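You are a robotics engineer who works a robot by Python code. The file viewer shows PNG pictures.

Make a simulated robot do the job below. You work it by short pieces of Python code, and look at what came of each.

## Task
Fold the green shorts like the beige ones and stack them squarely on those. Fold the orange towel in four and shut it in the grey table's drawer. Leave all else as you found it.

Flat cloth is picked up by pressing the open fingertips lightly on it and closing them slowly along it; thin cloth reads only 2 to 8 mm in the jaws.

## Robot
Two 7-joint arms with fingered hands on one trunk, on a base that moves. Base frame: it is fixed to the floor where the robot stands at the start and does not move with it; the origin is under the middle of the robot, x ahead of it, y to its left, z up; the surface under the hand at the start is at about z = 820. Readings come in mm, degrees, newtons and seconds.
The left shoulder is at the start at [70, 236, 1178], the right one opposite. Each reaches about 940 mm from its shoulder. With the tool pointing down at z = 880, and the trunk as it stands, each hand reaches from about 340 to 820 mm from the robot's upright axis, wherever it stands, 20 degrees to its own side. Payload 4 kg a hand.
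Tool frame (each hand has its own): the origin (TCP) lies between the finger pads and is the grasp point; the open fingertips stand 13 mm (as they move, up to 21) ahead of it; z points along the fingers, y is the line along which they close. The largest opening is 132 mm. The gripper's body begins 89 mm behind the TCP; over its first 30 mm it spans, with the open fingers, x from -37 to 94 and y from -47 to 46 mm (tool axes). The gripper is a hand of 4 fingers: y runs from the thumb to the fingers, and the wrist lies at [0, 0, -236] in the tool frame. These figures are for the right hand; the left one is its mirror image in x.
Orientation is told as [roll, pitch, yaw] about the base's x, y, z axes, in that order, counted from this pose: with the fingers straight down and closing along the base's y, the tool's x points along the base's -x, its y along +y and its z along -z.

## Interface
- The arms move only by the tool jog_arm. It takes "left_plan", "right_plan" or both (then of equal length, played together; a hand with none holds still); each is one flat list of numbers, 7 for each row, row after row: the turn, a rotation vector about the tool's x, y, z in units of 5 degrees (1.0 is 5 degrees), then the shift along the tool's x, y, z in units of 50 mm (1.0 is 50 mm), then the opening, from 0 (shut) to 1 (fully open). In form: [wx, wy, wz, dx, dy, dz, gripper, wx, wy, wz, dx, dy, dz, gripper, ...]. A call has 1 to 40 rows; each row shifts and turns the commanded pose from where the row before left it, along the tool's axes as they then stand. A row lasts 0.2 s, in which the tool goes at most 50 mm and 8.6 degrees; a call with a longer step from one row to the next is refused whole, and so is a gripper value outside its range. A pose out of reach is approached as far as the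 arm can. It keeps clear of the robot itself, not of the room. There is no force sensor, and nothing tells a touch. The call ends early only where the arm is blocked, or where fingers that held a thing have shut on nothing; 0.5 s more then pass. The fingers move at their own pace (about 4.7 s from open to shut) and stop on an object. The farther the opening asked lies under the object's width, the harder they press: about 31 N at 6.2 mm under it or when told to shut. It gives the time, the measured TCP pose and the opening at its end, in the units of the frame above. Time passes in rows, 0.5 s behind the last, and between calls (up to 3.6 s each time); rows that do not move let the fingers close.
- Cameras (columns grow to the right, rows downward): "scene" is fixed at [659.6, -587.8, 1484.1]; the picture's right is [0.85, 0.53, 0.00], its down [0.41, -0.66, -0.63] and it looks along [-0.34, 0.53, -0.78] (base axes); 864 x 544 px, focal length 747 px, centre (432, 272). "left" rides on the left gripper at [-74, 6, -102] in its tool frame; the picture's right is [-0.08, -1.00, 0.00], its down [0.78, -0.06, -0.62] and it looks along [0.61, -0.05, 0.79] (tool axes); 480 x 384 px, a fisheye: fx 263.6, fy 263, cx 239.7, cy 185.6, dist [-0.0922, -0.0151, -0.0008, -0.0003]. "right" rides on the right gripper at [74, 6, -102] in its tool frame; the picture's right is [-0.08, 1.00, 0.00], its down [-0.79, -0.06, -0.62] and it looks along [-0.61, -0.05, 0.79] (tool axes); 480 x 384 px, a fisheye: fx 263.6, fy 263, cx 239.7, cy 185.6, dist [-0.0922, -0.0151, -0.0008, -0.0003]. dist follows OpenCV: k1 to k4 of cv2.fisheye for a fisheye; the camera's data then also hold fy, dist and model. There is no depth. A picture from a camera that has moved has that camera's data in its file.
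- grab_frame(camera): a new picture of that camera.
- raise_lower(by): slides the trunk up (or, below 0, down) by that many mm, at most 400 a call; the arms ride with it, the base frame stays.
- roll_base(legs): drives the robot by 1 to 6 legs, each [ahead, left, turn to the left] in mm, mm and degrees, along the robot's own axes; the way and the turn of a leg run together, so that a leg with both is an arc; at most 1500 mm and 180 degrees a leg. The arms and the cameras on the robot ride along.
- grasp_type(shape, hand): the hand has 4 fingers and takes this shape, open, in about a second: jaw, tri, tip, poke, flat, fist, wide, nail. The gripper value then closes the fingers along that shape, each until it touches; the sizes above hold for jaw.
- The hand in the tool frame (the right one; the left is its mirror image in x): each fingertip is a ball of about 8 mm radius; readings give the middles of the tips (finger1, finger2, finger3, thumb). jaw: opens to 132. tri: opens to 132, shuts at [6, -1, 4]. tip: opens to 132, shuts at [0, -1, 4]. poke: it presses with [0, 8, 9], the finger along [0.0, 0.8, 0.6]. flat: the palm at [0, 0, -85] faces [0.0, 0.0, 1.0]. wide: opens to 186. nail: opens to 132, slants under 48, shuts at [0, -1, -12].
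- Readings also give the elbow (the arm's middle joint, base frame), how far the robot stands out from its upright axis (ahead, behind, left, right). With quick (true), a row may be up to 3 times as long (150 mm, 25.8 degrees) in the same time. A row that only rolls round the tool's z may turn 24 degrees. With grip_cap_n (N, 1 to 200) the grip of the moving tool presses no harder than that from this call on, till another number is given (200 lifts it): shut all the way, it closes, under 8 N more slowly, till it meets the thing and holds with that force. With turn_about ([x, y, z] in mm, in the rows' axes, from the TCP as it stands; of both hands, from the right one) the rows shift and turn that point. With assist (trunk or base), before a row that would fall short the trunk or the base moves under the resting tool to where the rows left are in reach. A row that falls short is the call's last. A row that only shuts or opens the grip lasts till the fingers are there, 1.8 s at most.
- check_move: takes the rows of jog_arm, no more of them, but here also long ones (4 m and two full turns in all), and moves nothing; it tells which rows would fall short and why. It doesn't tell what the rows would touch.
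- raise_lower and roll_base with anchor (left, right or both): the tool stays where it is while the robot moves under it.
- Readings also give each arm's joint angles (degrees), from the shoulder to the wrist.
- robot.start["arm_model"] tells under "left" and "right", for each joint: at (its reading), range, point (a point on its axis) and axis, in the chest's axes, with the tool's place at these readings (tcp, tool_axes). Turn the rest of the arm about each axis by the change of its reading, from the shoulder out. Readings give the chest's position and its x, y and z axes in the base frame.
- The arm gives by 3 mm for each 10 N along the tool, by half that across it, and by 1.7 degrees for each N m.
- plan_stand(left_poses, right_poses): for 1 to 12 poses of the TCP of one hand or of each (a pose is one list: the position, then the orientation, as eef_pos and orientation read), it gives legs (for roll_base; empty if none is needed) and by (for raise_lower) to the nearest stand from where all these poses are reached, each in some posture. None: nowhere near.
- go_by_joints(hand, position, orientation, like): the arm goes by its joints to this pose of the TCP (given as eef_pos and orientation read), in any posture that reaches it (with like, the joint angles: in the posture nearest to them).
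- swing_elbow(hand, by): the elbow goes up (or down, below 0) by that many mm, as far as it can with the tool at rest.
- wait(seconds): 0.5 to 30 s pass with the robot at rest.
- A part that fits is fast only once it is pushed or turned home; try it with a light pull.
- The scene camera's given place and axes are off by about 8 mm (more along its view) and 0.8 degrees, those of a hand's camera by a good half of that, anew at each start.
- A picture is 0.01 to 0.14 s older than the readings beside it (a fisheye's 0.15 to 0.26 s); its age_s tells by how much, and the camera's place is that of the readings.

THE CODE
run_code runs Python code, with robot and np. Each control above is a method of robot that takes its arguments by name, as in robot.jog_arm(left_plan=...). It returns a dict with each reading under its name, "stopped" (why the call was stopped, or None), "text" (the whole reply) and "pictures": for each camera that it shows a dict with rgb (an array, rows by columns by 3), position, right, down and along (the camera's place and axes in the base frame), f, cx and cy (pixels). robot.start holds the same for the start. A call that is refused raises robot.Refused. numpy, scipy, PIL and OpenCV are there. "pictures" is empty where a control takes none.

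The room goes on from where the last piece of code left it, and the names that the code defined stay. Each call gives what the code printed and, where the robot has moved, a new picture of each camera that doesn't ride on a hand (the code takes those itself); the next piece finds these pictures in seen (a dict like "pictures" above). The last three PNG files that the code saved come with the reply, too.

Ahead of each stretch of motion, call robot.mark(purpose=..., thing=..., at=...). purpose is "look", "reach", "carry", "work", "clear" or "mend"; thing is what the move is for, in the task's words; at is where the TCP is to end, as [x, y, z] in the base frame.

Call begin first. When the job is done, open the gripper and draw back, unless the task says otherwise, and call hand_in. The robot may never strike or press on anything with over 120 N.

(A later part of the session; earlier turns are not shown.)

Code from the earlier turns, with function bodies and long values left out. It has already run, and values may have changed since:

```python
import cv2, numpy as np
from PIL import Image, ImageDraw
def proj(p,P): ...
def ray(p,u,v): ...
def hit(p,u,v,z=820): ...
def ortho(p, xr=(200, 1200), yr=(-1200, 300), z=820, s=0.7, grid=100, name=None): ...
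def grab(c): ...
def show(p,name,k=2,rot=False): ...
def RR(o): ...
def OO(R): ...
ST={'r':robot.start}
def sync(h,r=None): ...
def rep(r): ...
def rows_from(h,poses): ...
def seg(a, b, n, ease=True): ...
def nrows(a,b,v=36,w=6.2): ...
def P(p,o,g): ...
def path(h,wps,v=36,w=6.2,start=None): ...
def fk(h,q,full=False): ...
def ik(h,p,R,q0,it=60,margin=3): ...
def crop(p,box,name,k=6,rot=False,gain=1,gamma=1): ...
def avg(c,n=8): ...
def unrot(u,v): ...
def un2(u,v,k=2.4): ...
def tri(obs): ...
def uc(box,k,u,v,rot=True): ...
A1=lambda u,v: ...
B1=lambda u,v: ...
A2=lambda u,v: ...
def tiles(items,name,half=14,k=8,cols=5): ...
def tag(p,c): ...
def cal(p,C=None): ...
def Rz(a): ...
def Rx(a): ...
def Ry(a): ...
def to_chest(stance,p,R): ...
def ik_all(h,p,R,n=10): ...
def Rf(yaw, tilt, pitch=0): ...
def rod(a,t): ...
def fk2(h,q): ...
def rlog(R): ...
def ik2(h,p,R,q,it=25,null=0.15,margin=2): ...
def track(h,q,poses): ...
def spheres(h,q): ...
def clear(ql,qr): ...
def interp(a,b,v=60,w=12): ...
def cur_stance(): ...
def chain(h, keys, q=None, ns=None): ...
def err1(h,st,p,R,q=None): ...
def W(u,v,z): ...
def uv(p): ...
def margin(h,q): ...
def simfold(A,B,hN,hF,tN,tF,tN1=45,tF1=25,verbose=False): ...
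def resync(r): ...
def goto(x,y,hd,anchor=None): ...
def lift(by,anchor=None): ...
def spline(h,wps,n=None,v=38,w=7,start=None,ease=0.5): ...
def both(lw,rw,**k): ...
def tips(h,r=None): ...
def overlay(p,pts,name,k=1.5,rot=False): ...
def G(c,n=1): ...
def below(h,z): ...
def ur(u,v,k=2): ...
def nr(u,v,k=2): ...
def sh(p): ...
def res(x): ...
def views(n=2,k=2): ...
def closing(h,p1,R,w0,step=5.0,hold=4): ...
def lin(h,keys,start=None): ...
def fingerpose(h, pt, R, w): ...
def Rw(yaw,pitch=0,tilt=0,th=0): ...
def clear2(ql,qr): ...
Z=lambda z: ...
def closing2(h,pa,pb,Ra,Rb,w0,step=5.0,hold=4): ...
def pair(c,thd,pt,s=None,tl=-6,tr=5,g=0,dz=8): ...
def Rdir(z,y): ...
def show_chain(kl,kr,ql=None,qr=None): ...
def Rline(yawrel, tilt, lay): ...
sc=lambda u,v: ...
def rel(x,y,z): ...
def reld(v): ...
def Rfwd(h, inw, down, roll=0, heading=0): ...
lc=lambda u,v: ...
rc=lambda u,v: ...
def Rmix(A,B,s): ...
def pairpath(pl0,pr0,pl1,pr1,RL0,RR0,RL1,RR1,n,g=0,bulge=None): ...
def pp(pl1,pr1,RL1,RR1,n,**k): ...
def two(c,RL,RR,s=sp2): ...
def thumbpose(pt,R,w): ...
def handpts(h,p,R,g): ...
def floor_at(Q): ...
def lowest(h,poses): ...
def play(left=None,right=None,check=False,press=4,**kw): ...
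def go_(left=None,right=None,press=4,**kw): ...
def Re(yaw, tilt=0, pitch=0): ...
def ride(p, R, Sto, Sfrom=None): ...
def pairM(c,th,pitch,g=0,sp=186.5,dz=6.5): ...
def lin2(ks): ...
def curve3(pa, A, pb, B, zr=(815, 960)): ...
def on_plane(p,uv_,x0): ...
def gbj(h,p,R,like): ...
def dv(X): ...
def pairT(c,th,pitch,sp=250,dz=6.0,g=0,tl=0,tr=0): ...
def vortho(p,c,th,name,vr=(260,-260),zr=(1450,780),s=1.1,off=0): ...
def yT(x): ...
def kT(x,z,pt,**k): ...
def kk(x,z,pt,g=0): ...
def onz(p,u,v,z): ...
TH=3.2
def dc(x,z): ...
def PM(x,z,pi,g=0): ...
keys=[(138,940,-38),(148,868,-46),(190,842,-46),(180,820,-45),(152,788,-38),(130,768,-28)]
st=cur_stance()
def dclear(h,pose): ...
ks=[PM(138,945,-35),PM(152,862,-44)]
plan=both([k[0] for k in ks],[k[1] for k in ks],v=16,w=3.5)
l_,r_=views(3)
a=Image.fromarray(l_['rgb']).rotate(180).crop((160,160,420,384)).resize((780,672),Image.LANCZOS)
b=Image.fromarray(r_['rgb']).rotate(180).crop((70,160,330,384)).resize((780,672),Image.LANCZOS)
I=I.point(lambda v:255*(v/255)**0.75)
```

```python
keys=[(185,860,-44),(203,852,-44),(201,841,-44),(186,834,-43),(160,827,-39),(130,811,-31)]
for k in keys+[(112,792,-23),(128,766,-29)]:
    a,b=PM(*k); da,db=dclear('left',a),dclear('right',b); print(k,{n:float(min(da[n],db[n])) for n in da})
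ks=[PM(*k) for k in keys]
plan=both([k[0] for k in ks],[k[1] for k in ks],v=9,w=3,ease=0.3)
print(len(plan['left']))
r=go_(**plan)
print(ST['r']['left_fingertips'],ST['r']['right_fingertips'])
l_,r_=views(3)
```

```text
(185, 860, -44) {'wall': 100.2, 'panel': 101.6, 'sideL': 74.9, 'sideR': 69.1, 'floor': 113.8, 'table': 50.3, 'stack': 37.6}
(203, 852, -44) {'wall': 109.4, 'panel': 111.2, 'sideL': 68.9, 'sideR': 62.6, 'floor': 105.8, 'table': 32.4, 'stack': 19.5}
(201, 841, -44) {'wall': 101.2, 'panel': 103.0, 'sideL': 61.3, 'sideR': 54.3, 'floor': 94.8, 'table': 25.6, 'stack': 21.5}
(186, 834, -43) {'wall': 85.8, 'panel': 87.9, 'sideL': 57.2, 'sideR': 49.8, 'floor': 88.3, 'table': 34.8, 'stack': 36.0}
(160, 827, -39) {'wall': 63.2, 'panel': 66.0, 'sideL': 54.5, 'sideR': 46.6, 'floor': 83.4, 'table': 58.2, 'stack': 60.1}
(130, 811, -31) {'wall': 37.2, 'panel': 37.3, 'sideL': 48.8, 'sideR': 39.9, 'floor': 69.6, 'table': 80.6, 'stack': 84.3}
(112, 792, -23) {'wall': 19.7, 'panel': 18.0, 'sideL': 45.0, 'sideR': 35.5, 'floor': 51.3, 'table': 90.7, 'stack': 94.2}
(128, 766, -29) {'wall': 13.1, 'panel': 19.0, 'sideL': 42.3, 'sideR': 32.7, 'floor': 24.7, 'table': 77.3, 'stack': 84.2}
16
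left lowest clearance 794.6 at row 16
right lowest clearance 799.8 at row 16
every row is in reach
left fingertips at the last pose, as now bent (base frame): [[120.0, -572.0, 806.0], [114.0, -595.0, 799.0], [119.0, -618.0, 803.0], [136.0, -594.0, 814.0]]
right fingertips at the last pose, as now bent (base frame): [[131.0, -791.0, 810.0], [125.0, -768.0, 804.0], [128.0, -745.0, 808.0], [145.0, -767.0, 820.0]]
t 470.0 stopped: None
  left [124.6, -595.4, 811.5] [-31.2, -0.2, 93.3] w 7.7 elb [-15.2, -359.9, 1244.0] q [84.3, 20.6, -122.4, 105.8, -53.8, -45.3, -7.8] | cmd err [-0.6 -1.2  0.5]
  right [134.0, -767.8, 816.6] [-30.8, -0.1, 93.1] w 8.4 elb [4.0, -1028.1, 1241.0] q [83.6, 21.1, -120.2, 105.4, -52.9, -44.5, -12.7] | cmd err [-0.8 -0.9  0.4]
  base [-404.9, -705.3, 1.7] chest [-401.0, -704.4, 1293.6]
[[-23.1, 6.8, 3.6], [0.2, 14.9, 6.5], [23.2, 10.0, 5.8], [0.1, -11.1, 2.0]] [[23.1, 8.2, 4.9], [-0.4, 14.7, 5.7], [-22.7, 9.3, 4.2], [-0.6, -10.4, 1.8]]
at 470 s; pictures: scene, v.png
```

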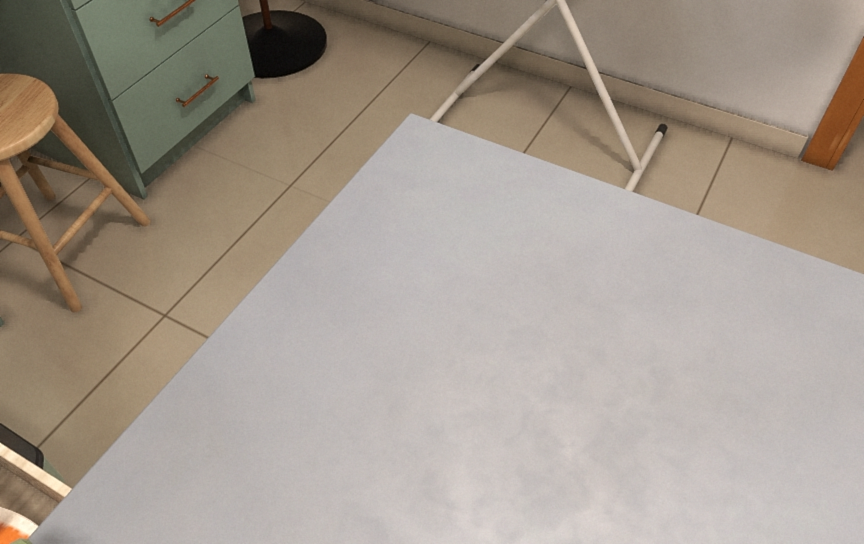

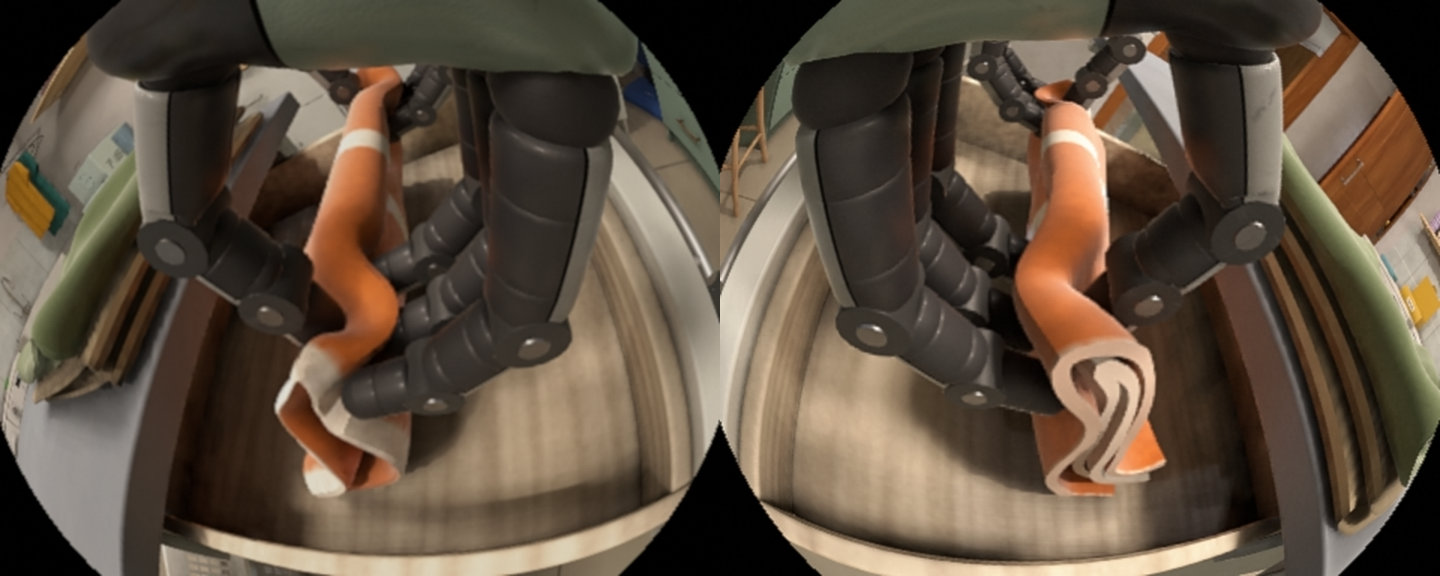

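```python
for nm,p,u,v,z in (('Lnear end',l_,358,488,730),('Lnear bend',l_,398,480,735),('Lfar',l_,315,494,738),('Rbottom end',r_,1113-720,494,733),('Rbend',r_,1052-720,490,738),('Rmid',r_,1147-720,481,742),('Rtop',r_,1165-720,464,750)):
    print(nm,hit(p,*ur(u,v,1.5),z).round())
a=Image.fromarray(l_['rgb']).rotate(180).crop((140,200,340,360)).resize((780,624),Image.LANCZOS)
b=Image.fromarray(r_['rgb']).rotate(180).crop((150,200,350,360)).resize((780,624),Image.LANCZOS)
I=Image.new('RGB',(1560,624)); I.paste(a,(0,0)); I.paste(b,(780,0)); I=I.point(lambda v:255*(v/255)**0.75); I.save('c.png')
```

```text
Lnear end [ 168. -556.  730.]
Lnear bend [ 143. -560.  735.]
Lfar [ 188. -551.  738.]
Rbottom end [ 205. -804.  733.]
Rbend [ 167. -805.  738.]
Rmid [ 221. -798.  742.]
Rtop [ 228. -790.  750.]
at 470 s; pictures: c.png
```

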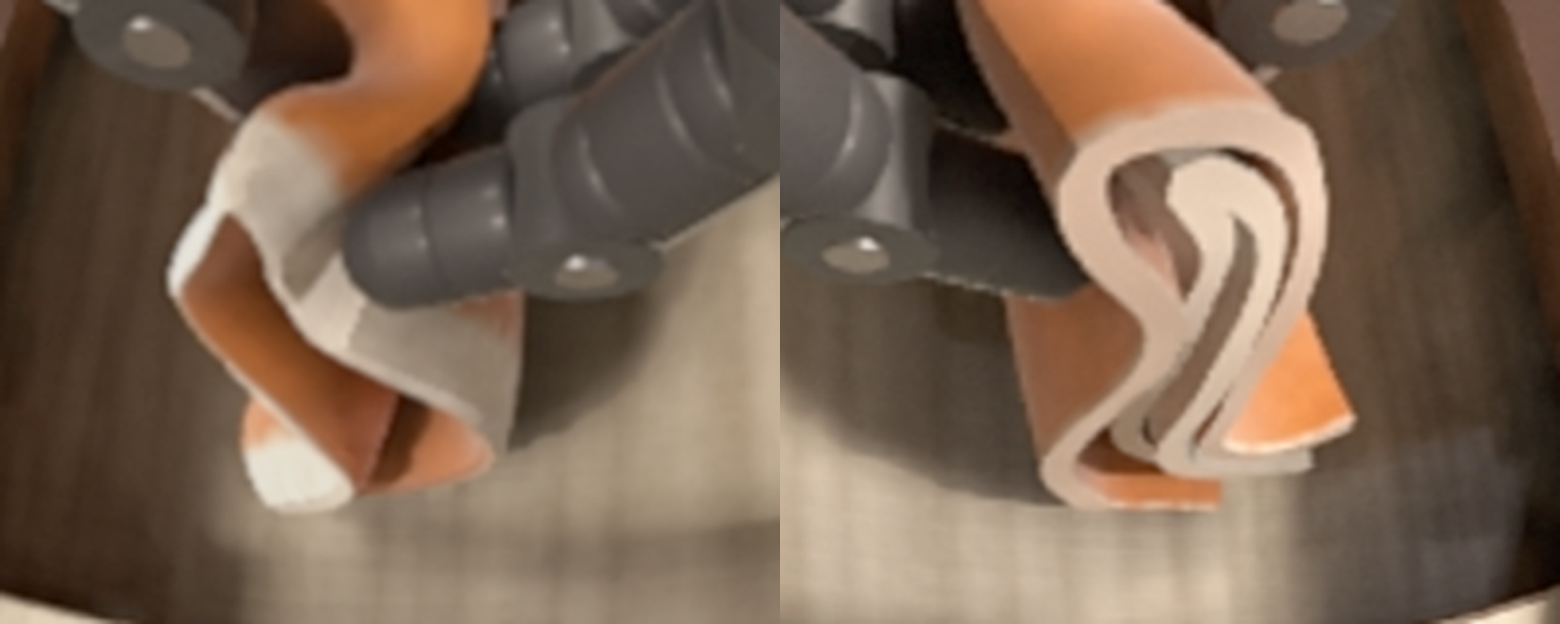

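```python
keys=[(112,799,-22),(97,784,-13)]
for k in keys+[(96,789,-12,25/132),(94,795,-11,45/132),(75,822,-11,55/132),(60,850,-11,55/132)]:
    a,b=PM(*k); da,db=dclear('left',a),dclear('right',b); print(k,{n:float(min(da[n],db[n])) for n in da})
ks=[PM(*k) for k in keys]
plan=both([k[0] for k in ks],[k[1] for k in ks],v=8,w=3,ease=0.5)
print(len(plan['left']))
r=go_(**plan)
print(ST['r']['left_fingertips'],ST['r']['right_fingertips'])
l_,r_=views(3)
```

```text
(112, 799, -22) {'wall': 27.2, 'panel': 23.1, 'sideL': 46.0, 'sideR': 36.5, 'floor': 58.4, 'table': 91.7, 'stack': 93.2}
(97, 784, -13) {'wall': 12.6, 'panel': 10.8, 'sideL': 44.6, 'sideR': 35.1, 'floor': 44.3, 'table': 93.6, 'stack': 99.7}
(96, 789, -12, 0.1893939393939394) {'wall': 8.7, 'panel': 11.4, 'sideL': 45.3, 'sideR': 35.7, 'floor': 46.8, 'table': 90.2, 'stack': 95.1}
(94, 795, -11, 0.3409090909090909) {'wall': 8.5, 'panel': 8.0, 'sideL': 45.3, 'sideR': 35.7, 'floor': 51.3, 'table': 89.3, 'stack': 92.3}
(75, 822, -11, 0.4166666666666667) {'wall': 19.3, 'panel': 10.7, 'sideL': 51.9, 'sideR': 43.5, 'floor': 77.3, 'table': 108.7, 'stack': 109.4}
(60, 850, -11, 0.4166666666666667) {'wall': 47.4, 'panel': 34.3, 'sideL': 68.9, 'sideR': 62.5, 'floor': 105.3, 'table': 131.6, 'stack': 124.5}
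6
left lowest clearance 769.3 at row 6
right lowest clearance 774.5 at row 6
every row is in reach
left fingertips at the last pose, as now bent (base frame): [[84.0, -574.0, 780.0], [78.0, -597.0, 775.0], [84.0, -620.0, 777.0], [103.0, -596.0, 785.0]]
right fingertips at the last pose, as now bent (base frame): [[96.0, -793.0, 784.0], [89.0, -770.0, 780.0], [93.0, -747.0, 783.0], [112.0, -769.0, 790.0]]
t 471.7 stopped: None
  left [91.7, -596.5, 784.0] [-13.0, 0.1, 92.9] w 7.7 elb [-15.0, -360.9, 1241.9] q [83.7, 20.5, -120.2, 99.3, -55.9, -23.7, -12.2] | cmd err [-0.5 -0.5  0. ]
  right [101.3, -769.2, 789.3] [-13.0, 0.1, 93.2] w 8.4 elb [4.1, -1021.0, 1234.1] q [82.1, 20.2, -116.6, 98.2, -58.3, -24.1, -15.6] | cmd err [-0.5 -0.4  0.1]
  base [-404.9, -705.3, 1.7] chest [-400.8, -704.0, 1293.8]
[[-23.1, 6.8, 3.6], [0.4, 15.9, 5.8], [23.2, 10.0, 5.8], [0.5, -8.8, 2.6]] [[22.7, 9.2, 4.0], [0.4, 15.8, 5.5], [-22.7, 9.3, 4.2], [0.1, -8.7, 1.8]]
at 472 s; pictures: scene, v.png
```

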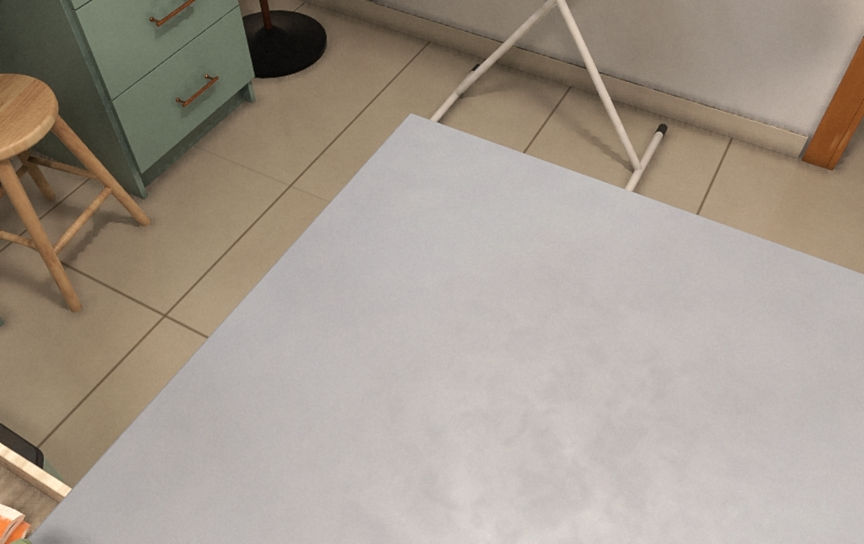

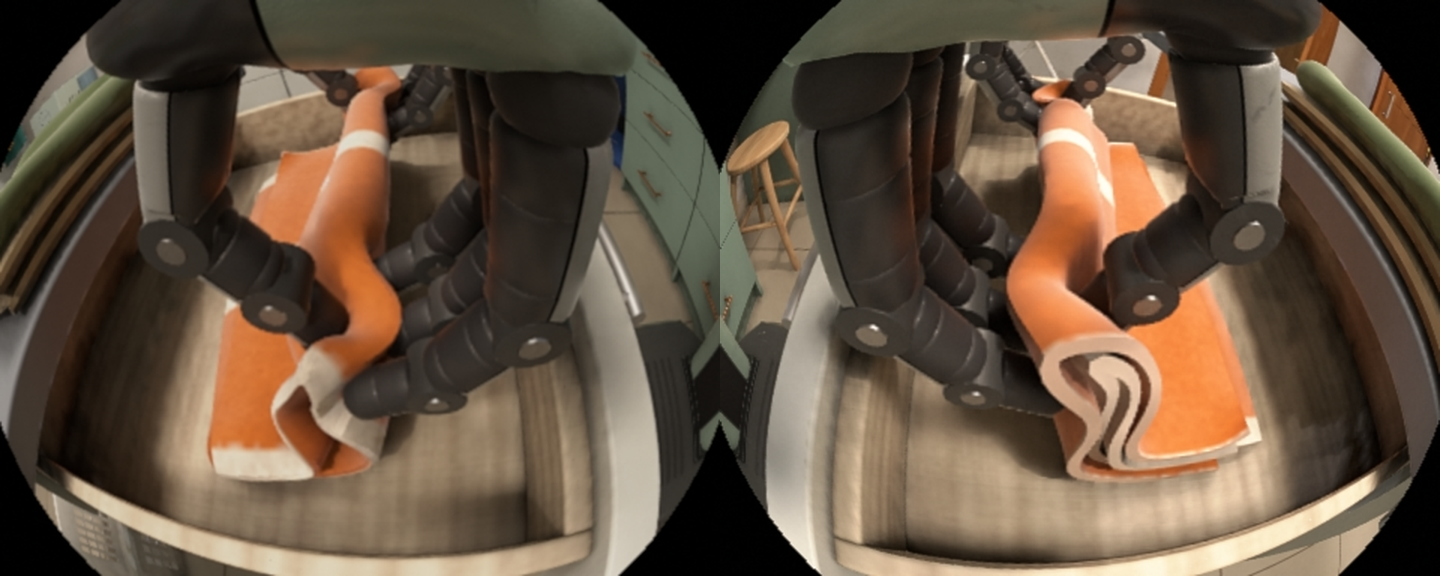

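```python
for nm,p,u,v,z in (('Lbend',l_,372,470,735),('Lfar end',l_,212,468,742),('Lfar bend',l_,312,476,745),('Lwall floor',l_,526,490,725),('Lwall top',l_,566,535,783),
  ('Rbottom end',r_,1216-720,470,733),('Rbend',r_,1068-720,472,738),('Rmid',r_,1238-720,450,742),('Rtop',r_,1250-720,430,750),('Rwall floor',r_,907-720,520,730),('Rwall top',r_,866-720,540,788)):
    print(nm,hit(p,*ur(u,v,1.5),z).round())
a=Image.fromarray(l_['rgb']).rotate(180).crop((120,200,320,360)).resize((780,624),Image.LANCZOS)
b=Image.fromarray(r_['rgb']).rotate(180).crop((180,200,380,360)).resize((780,624),Image.LANCZOS)
I=Image.new('RGB',(1560,624)); I.paste(a,(0,0)); I.paste(b,(780,0)); I=I.point(lambda v:255*(v/255)**0.85); I.save('c.png')
```

```text
Lbend [  91. -561.  735.]
Lfar end [ 160. -551.  742.]
Lfar bend [ 112. -554.  745.]
Lwall floor [  29. -552.  725.]
Lwall top [  27. -528.  783.]
Rbottom end [ 180. -806.  733.]
Rbend [ 110. -806.  738.]
Rmid [ 188. -800.  742.]
Rtop [ 191. -793.  750.]
Rwall floor [  47. -834.  730.]
Rwall top [  48. -845.  788.]
at 472 s; pictures: c.png
```

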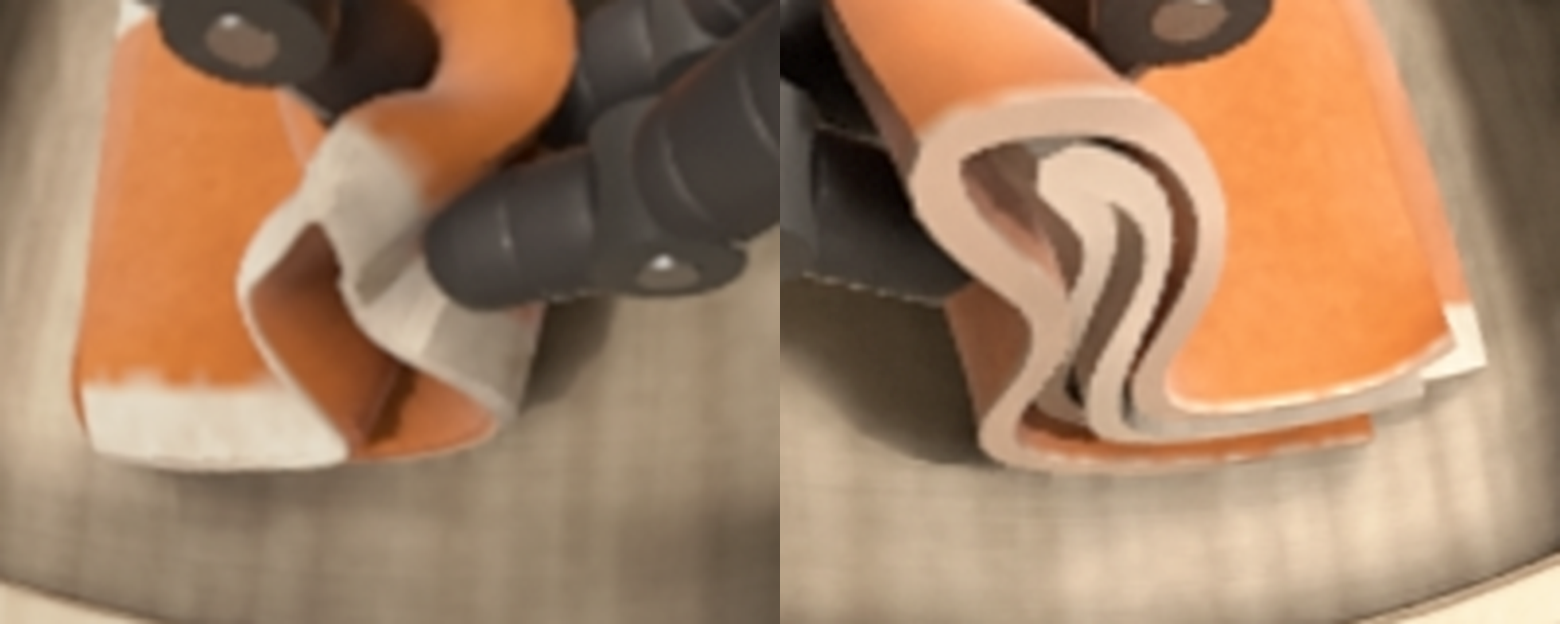

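```python
keys=[(108,772,-20),(124,763,-28),(138,759,-34)]
for k in keys:
    a,b=PM(*k); da,db=dclear('left',a),dclear('right',b); print(k,{n:float(min(da[n],db[n])) for n in da})
ks=[PM(*k) for k in keys]
plan=both([k[0] for k in ks],[k[1] for k in ks],v=7,w=3,ease=0.5)
print(len(plan['left']))
r=go_(**plan)
print(ST['r']['left_fingertips'],ST['r']['right_fingertips'])
l_,r_=views(3)
```

```text
(108, 772, -20) {'wall': 3.8, 'panel': 10.1, 'sideL': 43.4, 'sideR': 34.0, 'floor': 31.6, 'table': 88.4, 'stack': 95.2}
(124, 763, -28) {'wall': 9.2, 'panel': 15.3, 'sideL': 42.3, 'sideR': 32.7, 'floor': 21.8, 'table': 80.2, 'stack': 87.2}
(138, 759, -34) {'wall': 14.0, 'panel': 18.7, 'sideL': 33.3, 'sideR': 32.7, 'floor': 17.4, 'table': 72.4, 'stack': 79.4}
8
left lowest clearance 742.4 at row 8
right lowest clearance 747.6 at row 8
every row is in reach
left fingertips at the last pose, as now bent (base frame): [[127.0, -572.0, 753.0], [123.0, -595.0, 745.0], [128.0, -618.0, 750.0], [141.0, -594.0, 763.0]]
right fingertips at the last pose, as now bent (base frame): [[139.0, -791.0, 756.0], [133.0, -768.0, 750.0], [136.0, -745.0, 756.0], [152.0, -767.0, 768.0]]
t 473.8 stopped: None
  left [132.0, -594.6, 760.0] [-34.0, -0.2, 92.9] w 7.7 elb [-18.0, -369.9, 1211.0] q [79.1, 18.5, -127.4, 98.8, -41.6, -49.4, -16.0] | cmd err [-1.2 -0.9  1. ]
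  right [141.6, -766.7, 765.0] [-34.0, -0.3, 93.2] w 8.4 elb [-0.0, -1017.0, 1209.0] q [78.5, 19.1, -125.3, 98.6, -40.2, -48.8, -20.9] | cmd err [-1.2 -0.2  0.8]
  base [-404.9, -705.3, 1.7] chest [-401.9, -704.2, 1293.4]
[[-23.1, 5.5, 3.1], [0.4, 15.4, 5.8], [23.6, 9.4, 4.5], [-0.5, -11.5, 2.3]] [[23.5, 7.9, 4.2], [-0.1, 15.0, 5.1], [-22.7, 9.3, 4.2], [0.2, -10.7, 3.4]]
at 474 s; pictures: scene, v.png
```

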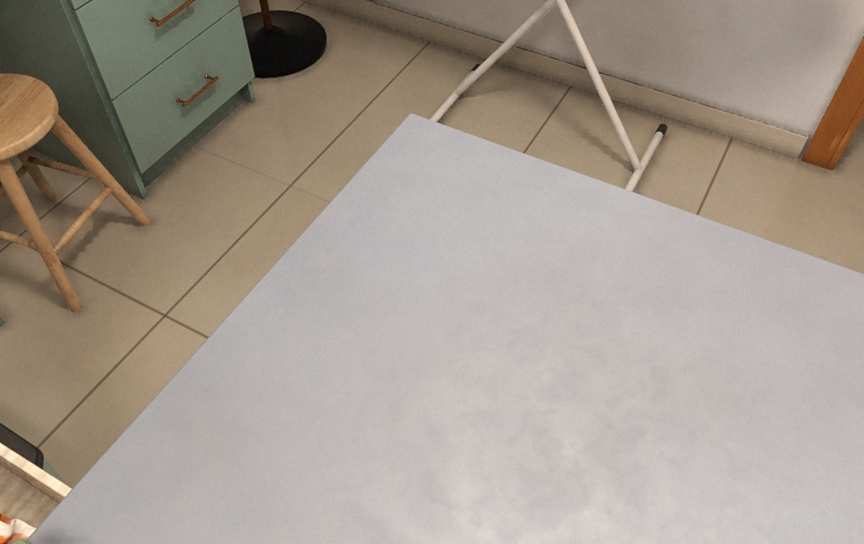

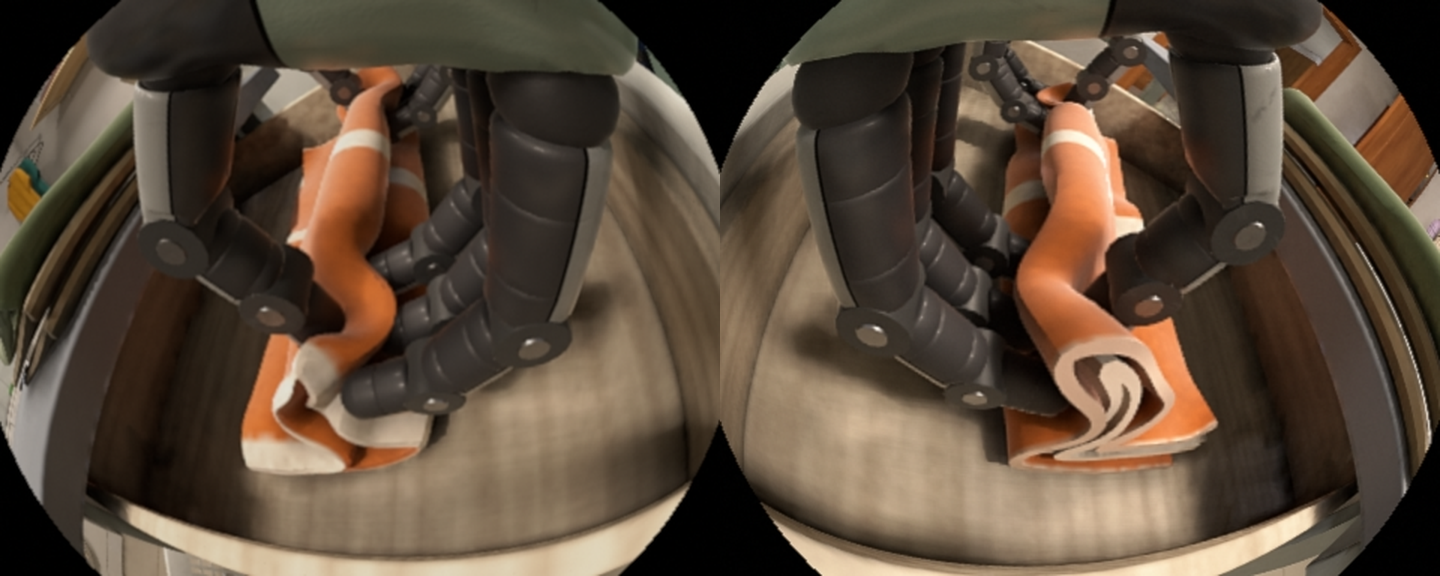

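```python
for nm,p,u,v,z in (('Lbend',l_,424,448,735),('Lfar end',l_,244,462,742),('Lfar bend',l_,346,465,745),('Lwall floor',l_,688,482,725),
  ('Rbottom end',r_,1171-720,463,733),('Rbend',r_,1009-720,460,738),('Rmid',r_,1200-720,445,742),('Rtop',r_,1216-720,425,750)):
    print(nm,hit(p,*ur(u,v,1.5),z).round())
a=Image.fromarray(l_['rgb']).rotate(180).crop((140,200,340,360)).resize((780,624),Image.LANCZOS)
b=Image.fromarray(r_['rgb']).rotate(180).crop((160,200,360,360)).resize((780,624),Image.LANCZOS)
I=Image.new('RGB',(1560,624)); I.paste(a,(0,0)); I.paste(b,(780,0)); I=I.point(lambda v:255*(v/255)**0.85); I.save('c.png')
# side view: project onto the towel's end planes
def side(p,y0,xr=(20,260),zr=(705,830),s=3.2,name=None):
    X=xr[0]+(np.arange(int((xr[1]-xr[0])*s))+.5)/s; Zs=zr[1]-(np.arange(int((zr[1]-zr[0])*s))+.5)/s
    ZZ,XX=np.meshgrid(Zs,X,indexing='ij'); YY=y0+np.tan(np.radians(TH))*(XX-140)
    u,v,ok=proj(p,np.stack([XX,YY,ZZ],-1)); im=cv2.remap(p['rgb'],u.astype('f4'),v.astype('f4'),cv2.INTER_CUBIC); im[~ok]=0
    I=Image.fromarray(im); D=ImageDraw.Draw(I,'RGBA')
    for x in range(40,xr[1],20): D.line([((x-xr[0])*s,0),((x-xr[0])*s,I.height)],fill=(0,0,255,50)); D.text(((x-xr[0])*s+2,2),str(x),fill=(255,0,0,255))
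    for z in range(720,zr[1],20): D.line([(0,(zr[1]-z)*s),(I.width,(zr[1]-z)*s)],fill=(0,0,255,50)); D.text((2,(zr[1]-z)*s-11),str(z),fill=(255,0,0,255))
    return I
a=side(l_,-555);b=side(r_,-804)
I=Image.new('RGB',(a.width*2,a.height)); I.paste(a,(0,0)); I.paste(b,(a.width,0)); I.save('o.png')
```

```text
Lbend [ 117. -559.  735.]
Lfar end [ 194. -554.  742.]
Lfar bend [ 138. -553.  745.]
Lwall floor [  29. -527.  725.]
Rbottom end [ 212. -798.  733.]
Rbend [ 134. -807.  738.]
Rmid [ 223. -792.  742.]
Rtop [ 226. -784.  750.]
at 474 s; pictures: c.png, o.png
```

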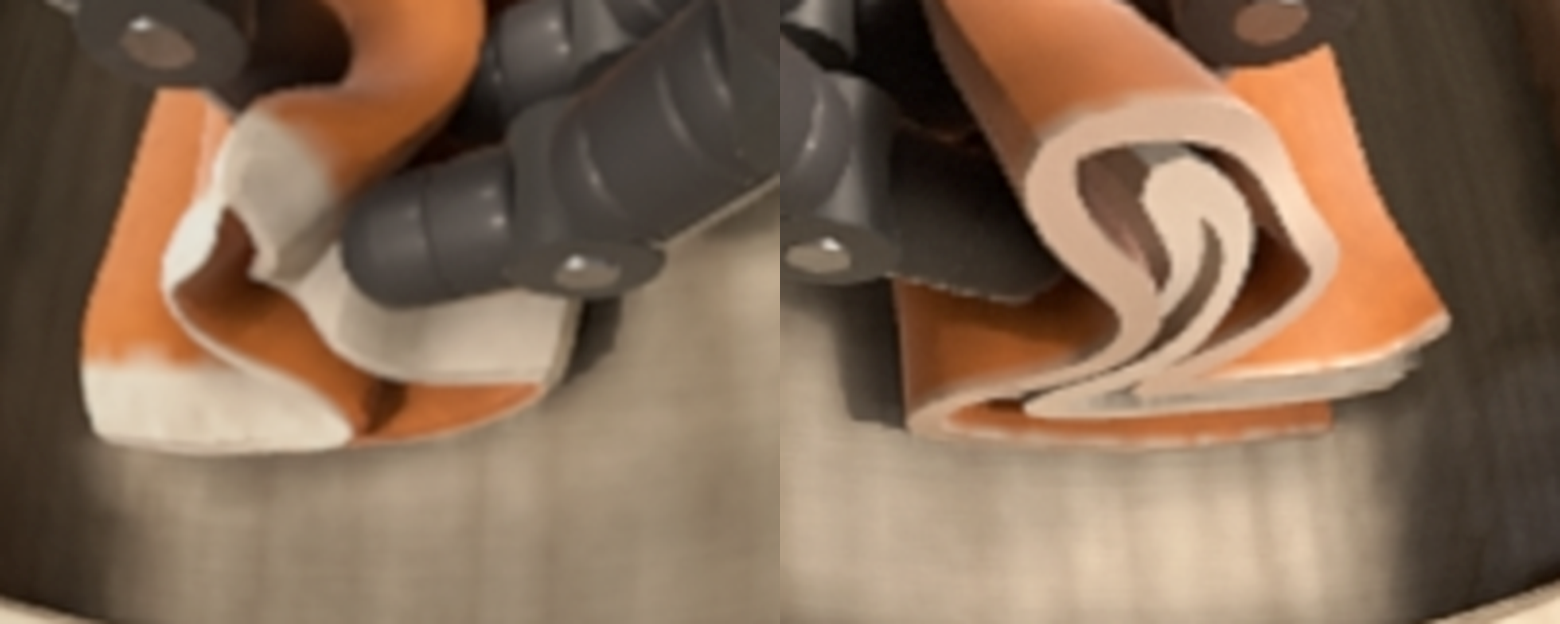

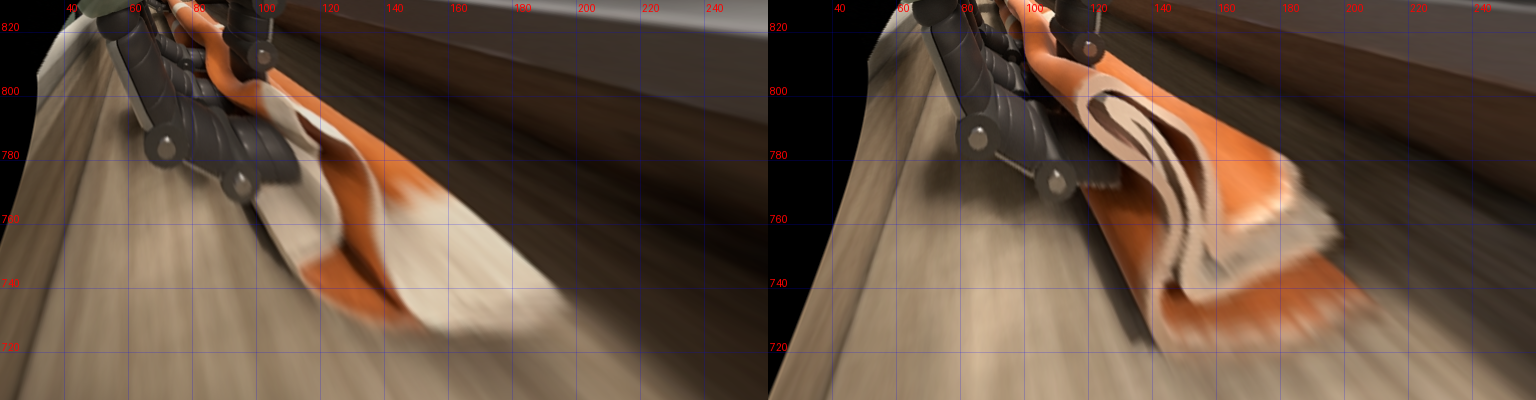

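```python
keys=[(131,760,-31,0),(124,763,-27,0),(123,765,-25,16/132),(122,767,-23,22/132),(121,769,-21,28/132),(120,771,-19,34/132),(119,773,-17,40/132),(116,776,-15,44/132),(110,782,-13,46/132),(102,790,-12,48/132),(93,800,-12,50/132),(84,813,-12,52/132),(78,830,-12,54/132),(76,850,-12,56/132),(78,870,-12,58/132),(82,885,-12,60/132)]
for k in keys:
    a,b=PM(*k); da,db=dclear('left',a),dclear('right',b); print(k[:3],round(k[3]*132),{n:float(min(da[n],db[n])) for n in ('wall','panel','floor')})
L=[PM(*k)[0] for k in keys]; Rr_=[PM(*k)[1] for k in keys]
r=play(left=L,right=Rr_,check=True)
```

```text
(131, 760, -31) 0 {'wall': 11.6, 'panel': 16.9, 'floor': 18.6}
(124, 763, -27) 0 {'wall': 9.8, 'panel': 16.4, 'floor': 21.9}
(123, 765, -25) 16 {'wall': 8.3, 'panel': 16.5, 'floor': 20.7}
(122, 767, -23) 22 {'wall': 7.4, 'panel': 17.1, 'floor': 22.0}
(121, 769, -21) 28 {'wall': 7.1, 'panel': 16.7, 'floor': 23.4}
(120, 771, -19) 34 {'wall': 8.0, 'panel': 16.1, 'floor': 25.1}
(119, 773, -17) 40 {'wall': 10.0, 'panel': 14.8, 'floor': 27.0}
(116, 776, -15) 44 {'wall': 11.3, 'panel': 13.2, 'floor': 30.4}
(110, 782, -13) 46 {'wall': 10.0, 'panel': 13.0, 'floor': 37.2}
(102, 790, -12) 48 {'wall': 7.3, 'panel': 11.2, 'floor': 45.5}
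(93, 800, -12) 50 {'wall': 9.6, 'panel': 7.2, 'floor': 55.2}
(84, 813, -12) 52 {'wall': 12.9, 'panel': 10.8, 'floor': 68.0}
(78, 830, -12) 54 {'wall': 27.0, 'panel': 18.9, 'floor': 84.8}
(76, 850, -12) 56 {'wall': 46.6, 'panel': 35.5, 'floor': 104.6}
(78, 870, -12) 58 {'wall': 66.4, 'panel': 54.9, 'floor': 124.4}
(82, 885, -12) 60 {'wall': 81.3, 'panel': 70.0, 'floor': 139.2}
left lowest clearance 743.6 at row 1
right lowest clearance 748.8 at row 1
every row is in reach
left fingertips at the last pose, as now bent (base frame): [[70.0, -575.0, 881.0], [63.0, -598.0, 876.0], [70.0, -621.0, 879.0], [88.0, -597.0, 885.0]]
right fingertips at the last pose, as now bent (base frame): [[81.0, -794.0, 885.0], [73.0, -771.0, 882.0], [78.0, -748.0, 884.0], [97.0, -770.0, 890.0]]
at 474 s; pictures: scene
```

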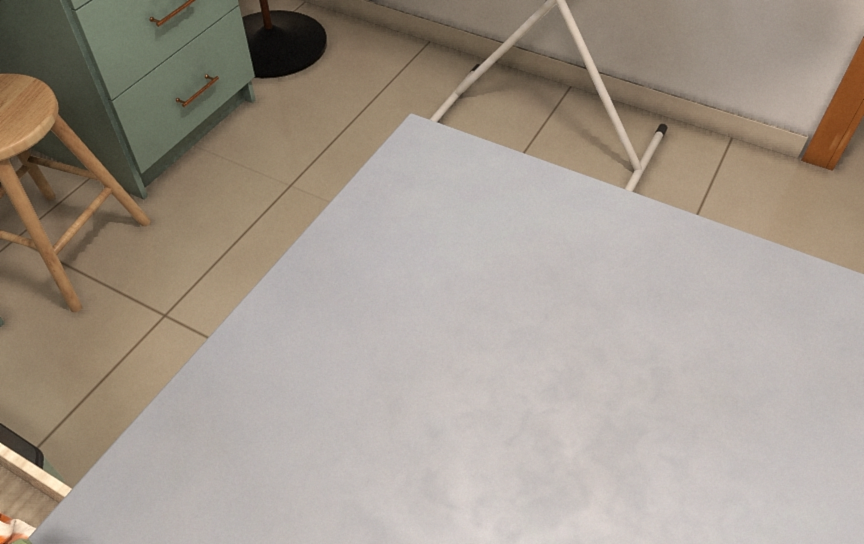

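```python
robot.mark(purpose='clear',thing='orange towel',at=[float(v) for v in L[-1][0]])
r=play(left=L[:8],right=Rr_[:8])
l_,r_=views(2)
```

```text
t 476.4 stopped: None
  left [110.5, -595.2, 776.2] [-14.9, -0.2, 93.3] w 42.7 elb [-16.1, -362.9, 1233.1] q [82.2, 20.1, -119.5, 96.0, -54.9, -25.2, -14.8] | cmd err [-0.7 -0.2  0.2]
  right [121.1, -768.5, 781.3] [-15.1, 0.2, 93.1] w 42.5 elb [4.2, -1017.2, 1228.1] q [81.2, 19.5, -116.9, 94.8, -56.2, -25.3, -18.3] | cmd err [ 0.3 -0.8  0.1]
  base [-404.9, -705.3, 1.7] chest [-400.8, -704.2, 1293.4]
at 476 s; pictures: scene, v.png
```

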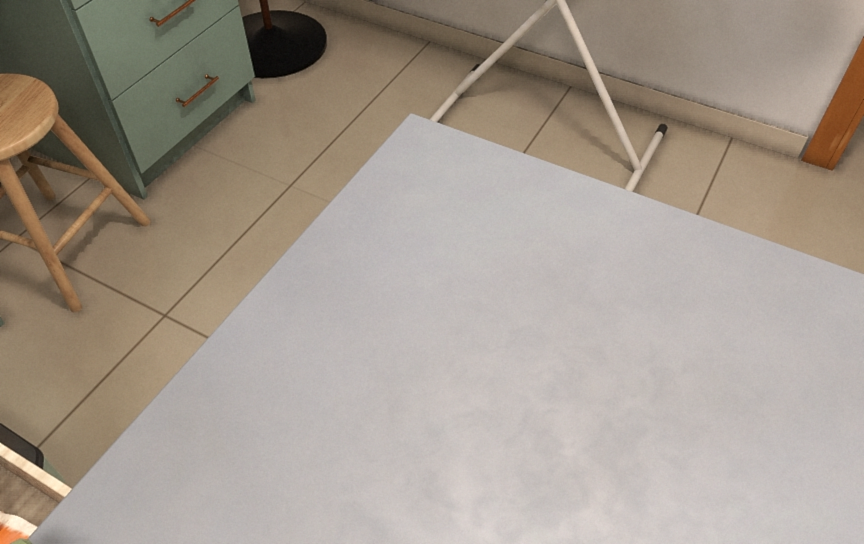

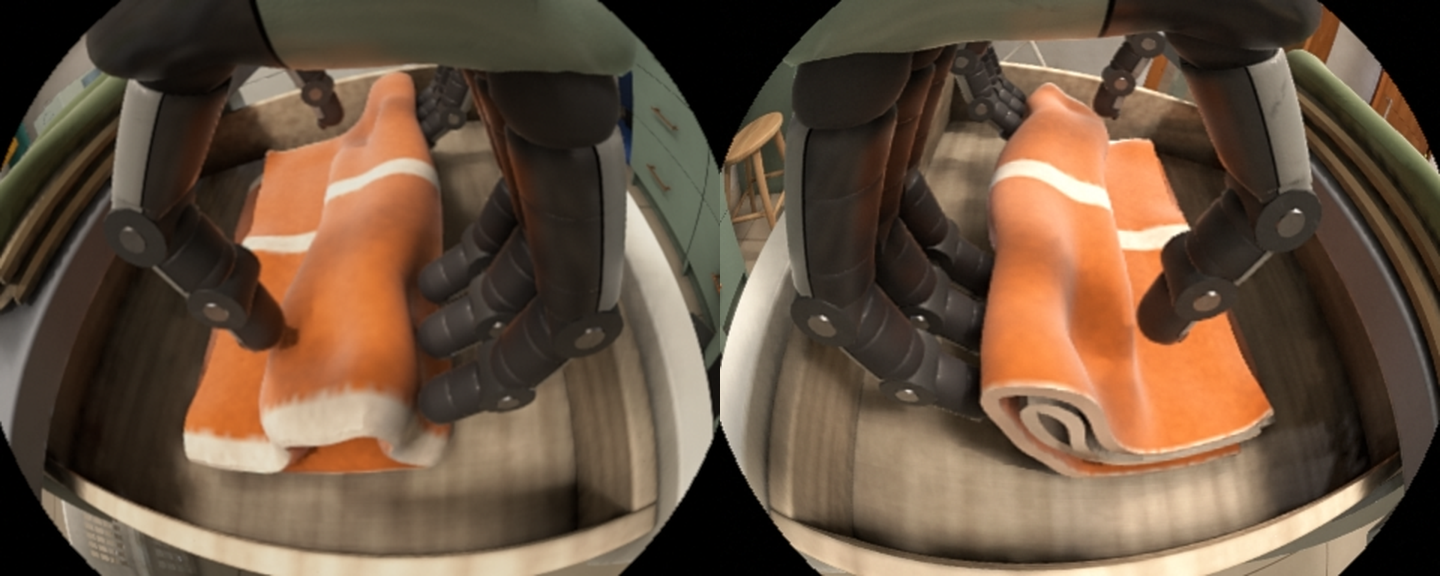

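```python
l_,r_=views(4)
a=Image.fromarray(l_['rgb']).rotate(180).crop((110,200,330,340)).resize((780,496),Image.LANCZOS)
b=Image.fromarray(r_['rgb']).rotate(180).crop((160,200,380,340)).resize((780,496),Image.LANCZOS)
c=Image.fromarray(l_['rgb']).rotate(180).crop((160,30,340,170)).resize((780,606),Image.LANCZOS)
d=Image.fromarray(r_['rgb']).rotate(180).crop((150,30,330,170)).resize((780,606),Image.LANCZOS)
I=Image.new('RGB',(1560,1102)); I.paste(a,(0,0)); I.paste(b,(780,0));I.paste(c,(0,496)); I.paste(d,(780,496)); I=I.point(lambda v:255*(v/255)**0.9); I.save('c.png')
for nm,p,u,v,z in (('Lbend',l_,442,458,735),('Lfar end',l_,186,452,742),('Lfar bend',l_,286,468,742),('Lbulge far',l_,263,425,762),('Ltop',l_,390,400,775),
  ('Rbottom end',r_,1238-720,452,733),('Rloop',r_,983-720,392,768),('Rtop',r_,1273-720,412,750)):
    print(nm,hit(p,*ur(u,v,1.5),z).round())
print(tips('left').round(),tips('right').round())
s=G('scene',4); Image.fromarray(s['rgb']).crop((0,420,120,544)).resize((720,744),Image.LANCZOS).save('s.png')
```

```text
Lbend [  84. -562.  735.]
Lfar end [ 193. -553.  742.]
Lfar bend [ 141. -554.  742.]
Lbulge far [ 142. -565.  762.]
Ltop [  95. -570.  775.]
Rbottom end [ 213. -799.  733.]
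Rloop [  97. -791.  768.]
Rtop [ 225. -786.  750.]
[[  82. -573.  764.]
 [  82. -596.  764.]
 [  85. -620.  764.]
 [ 141. -593.  780.]] [[  95. -793.  768.]
 [  94. -770.  769.]
 [  93. -749.  768.]
 [ 152. -767.  785.]]
at 476 s; pictures: v.png, c.png, s.png
```

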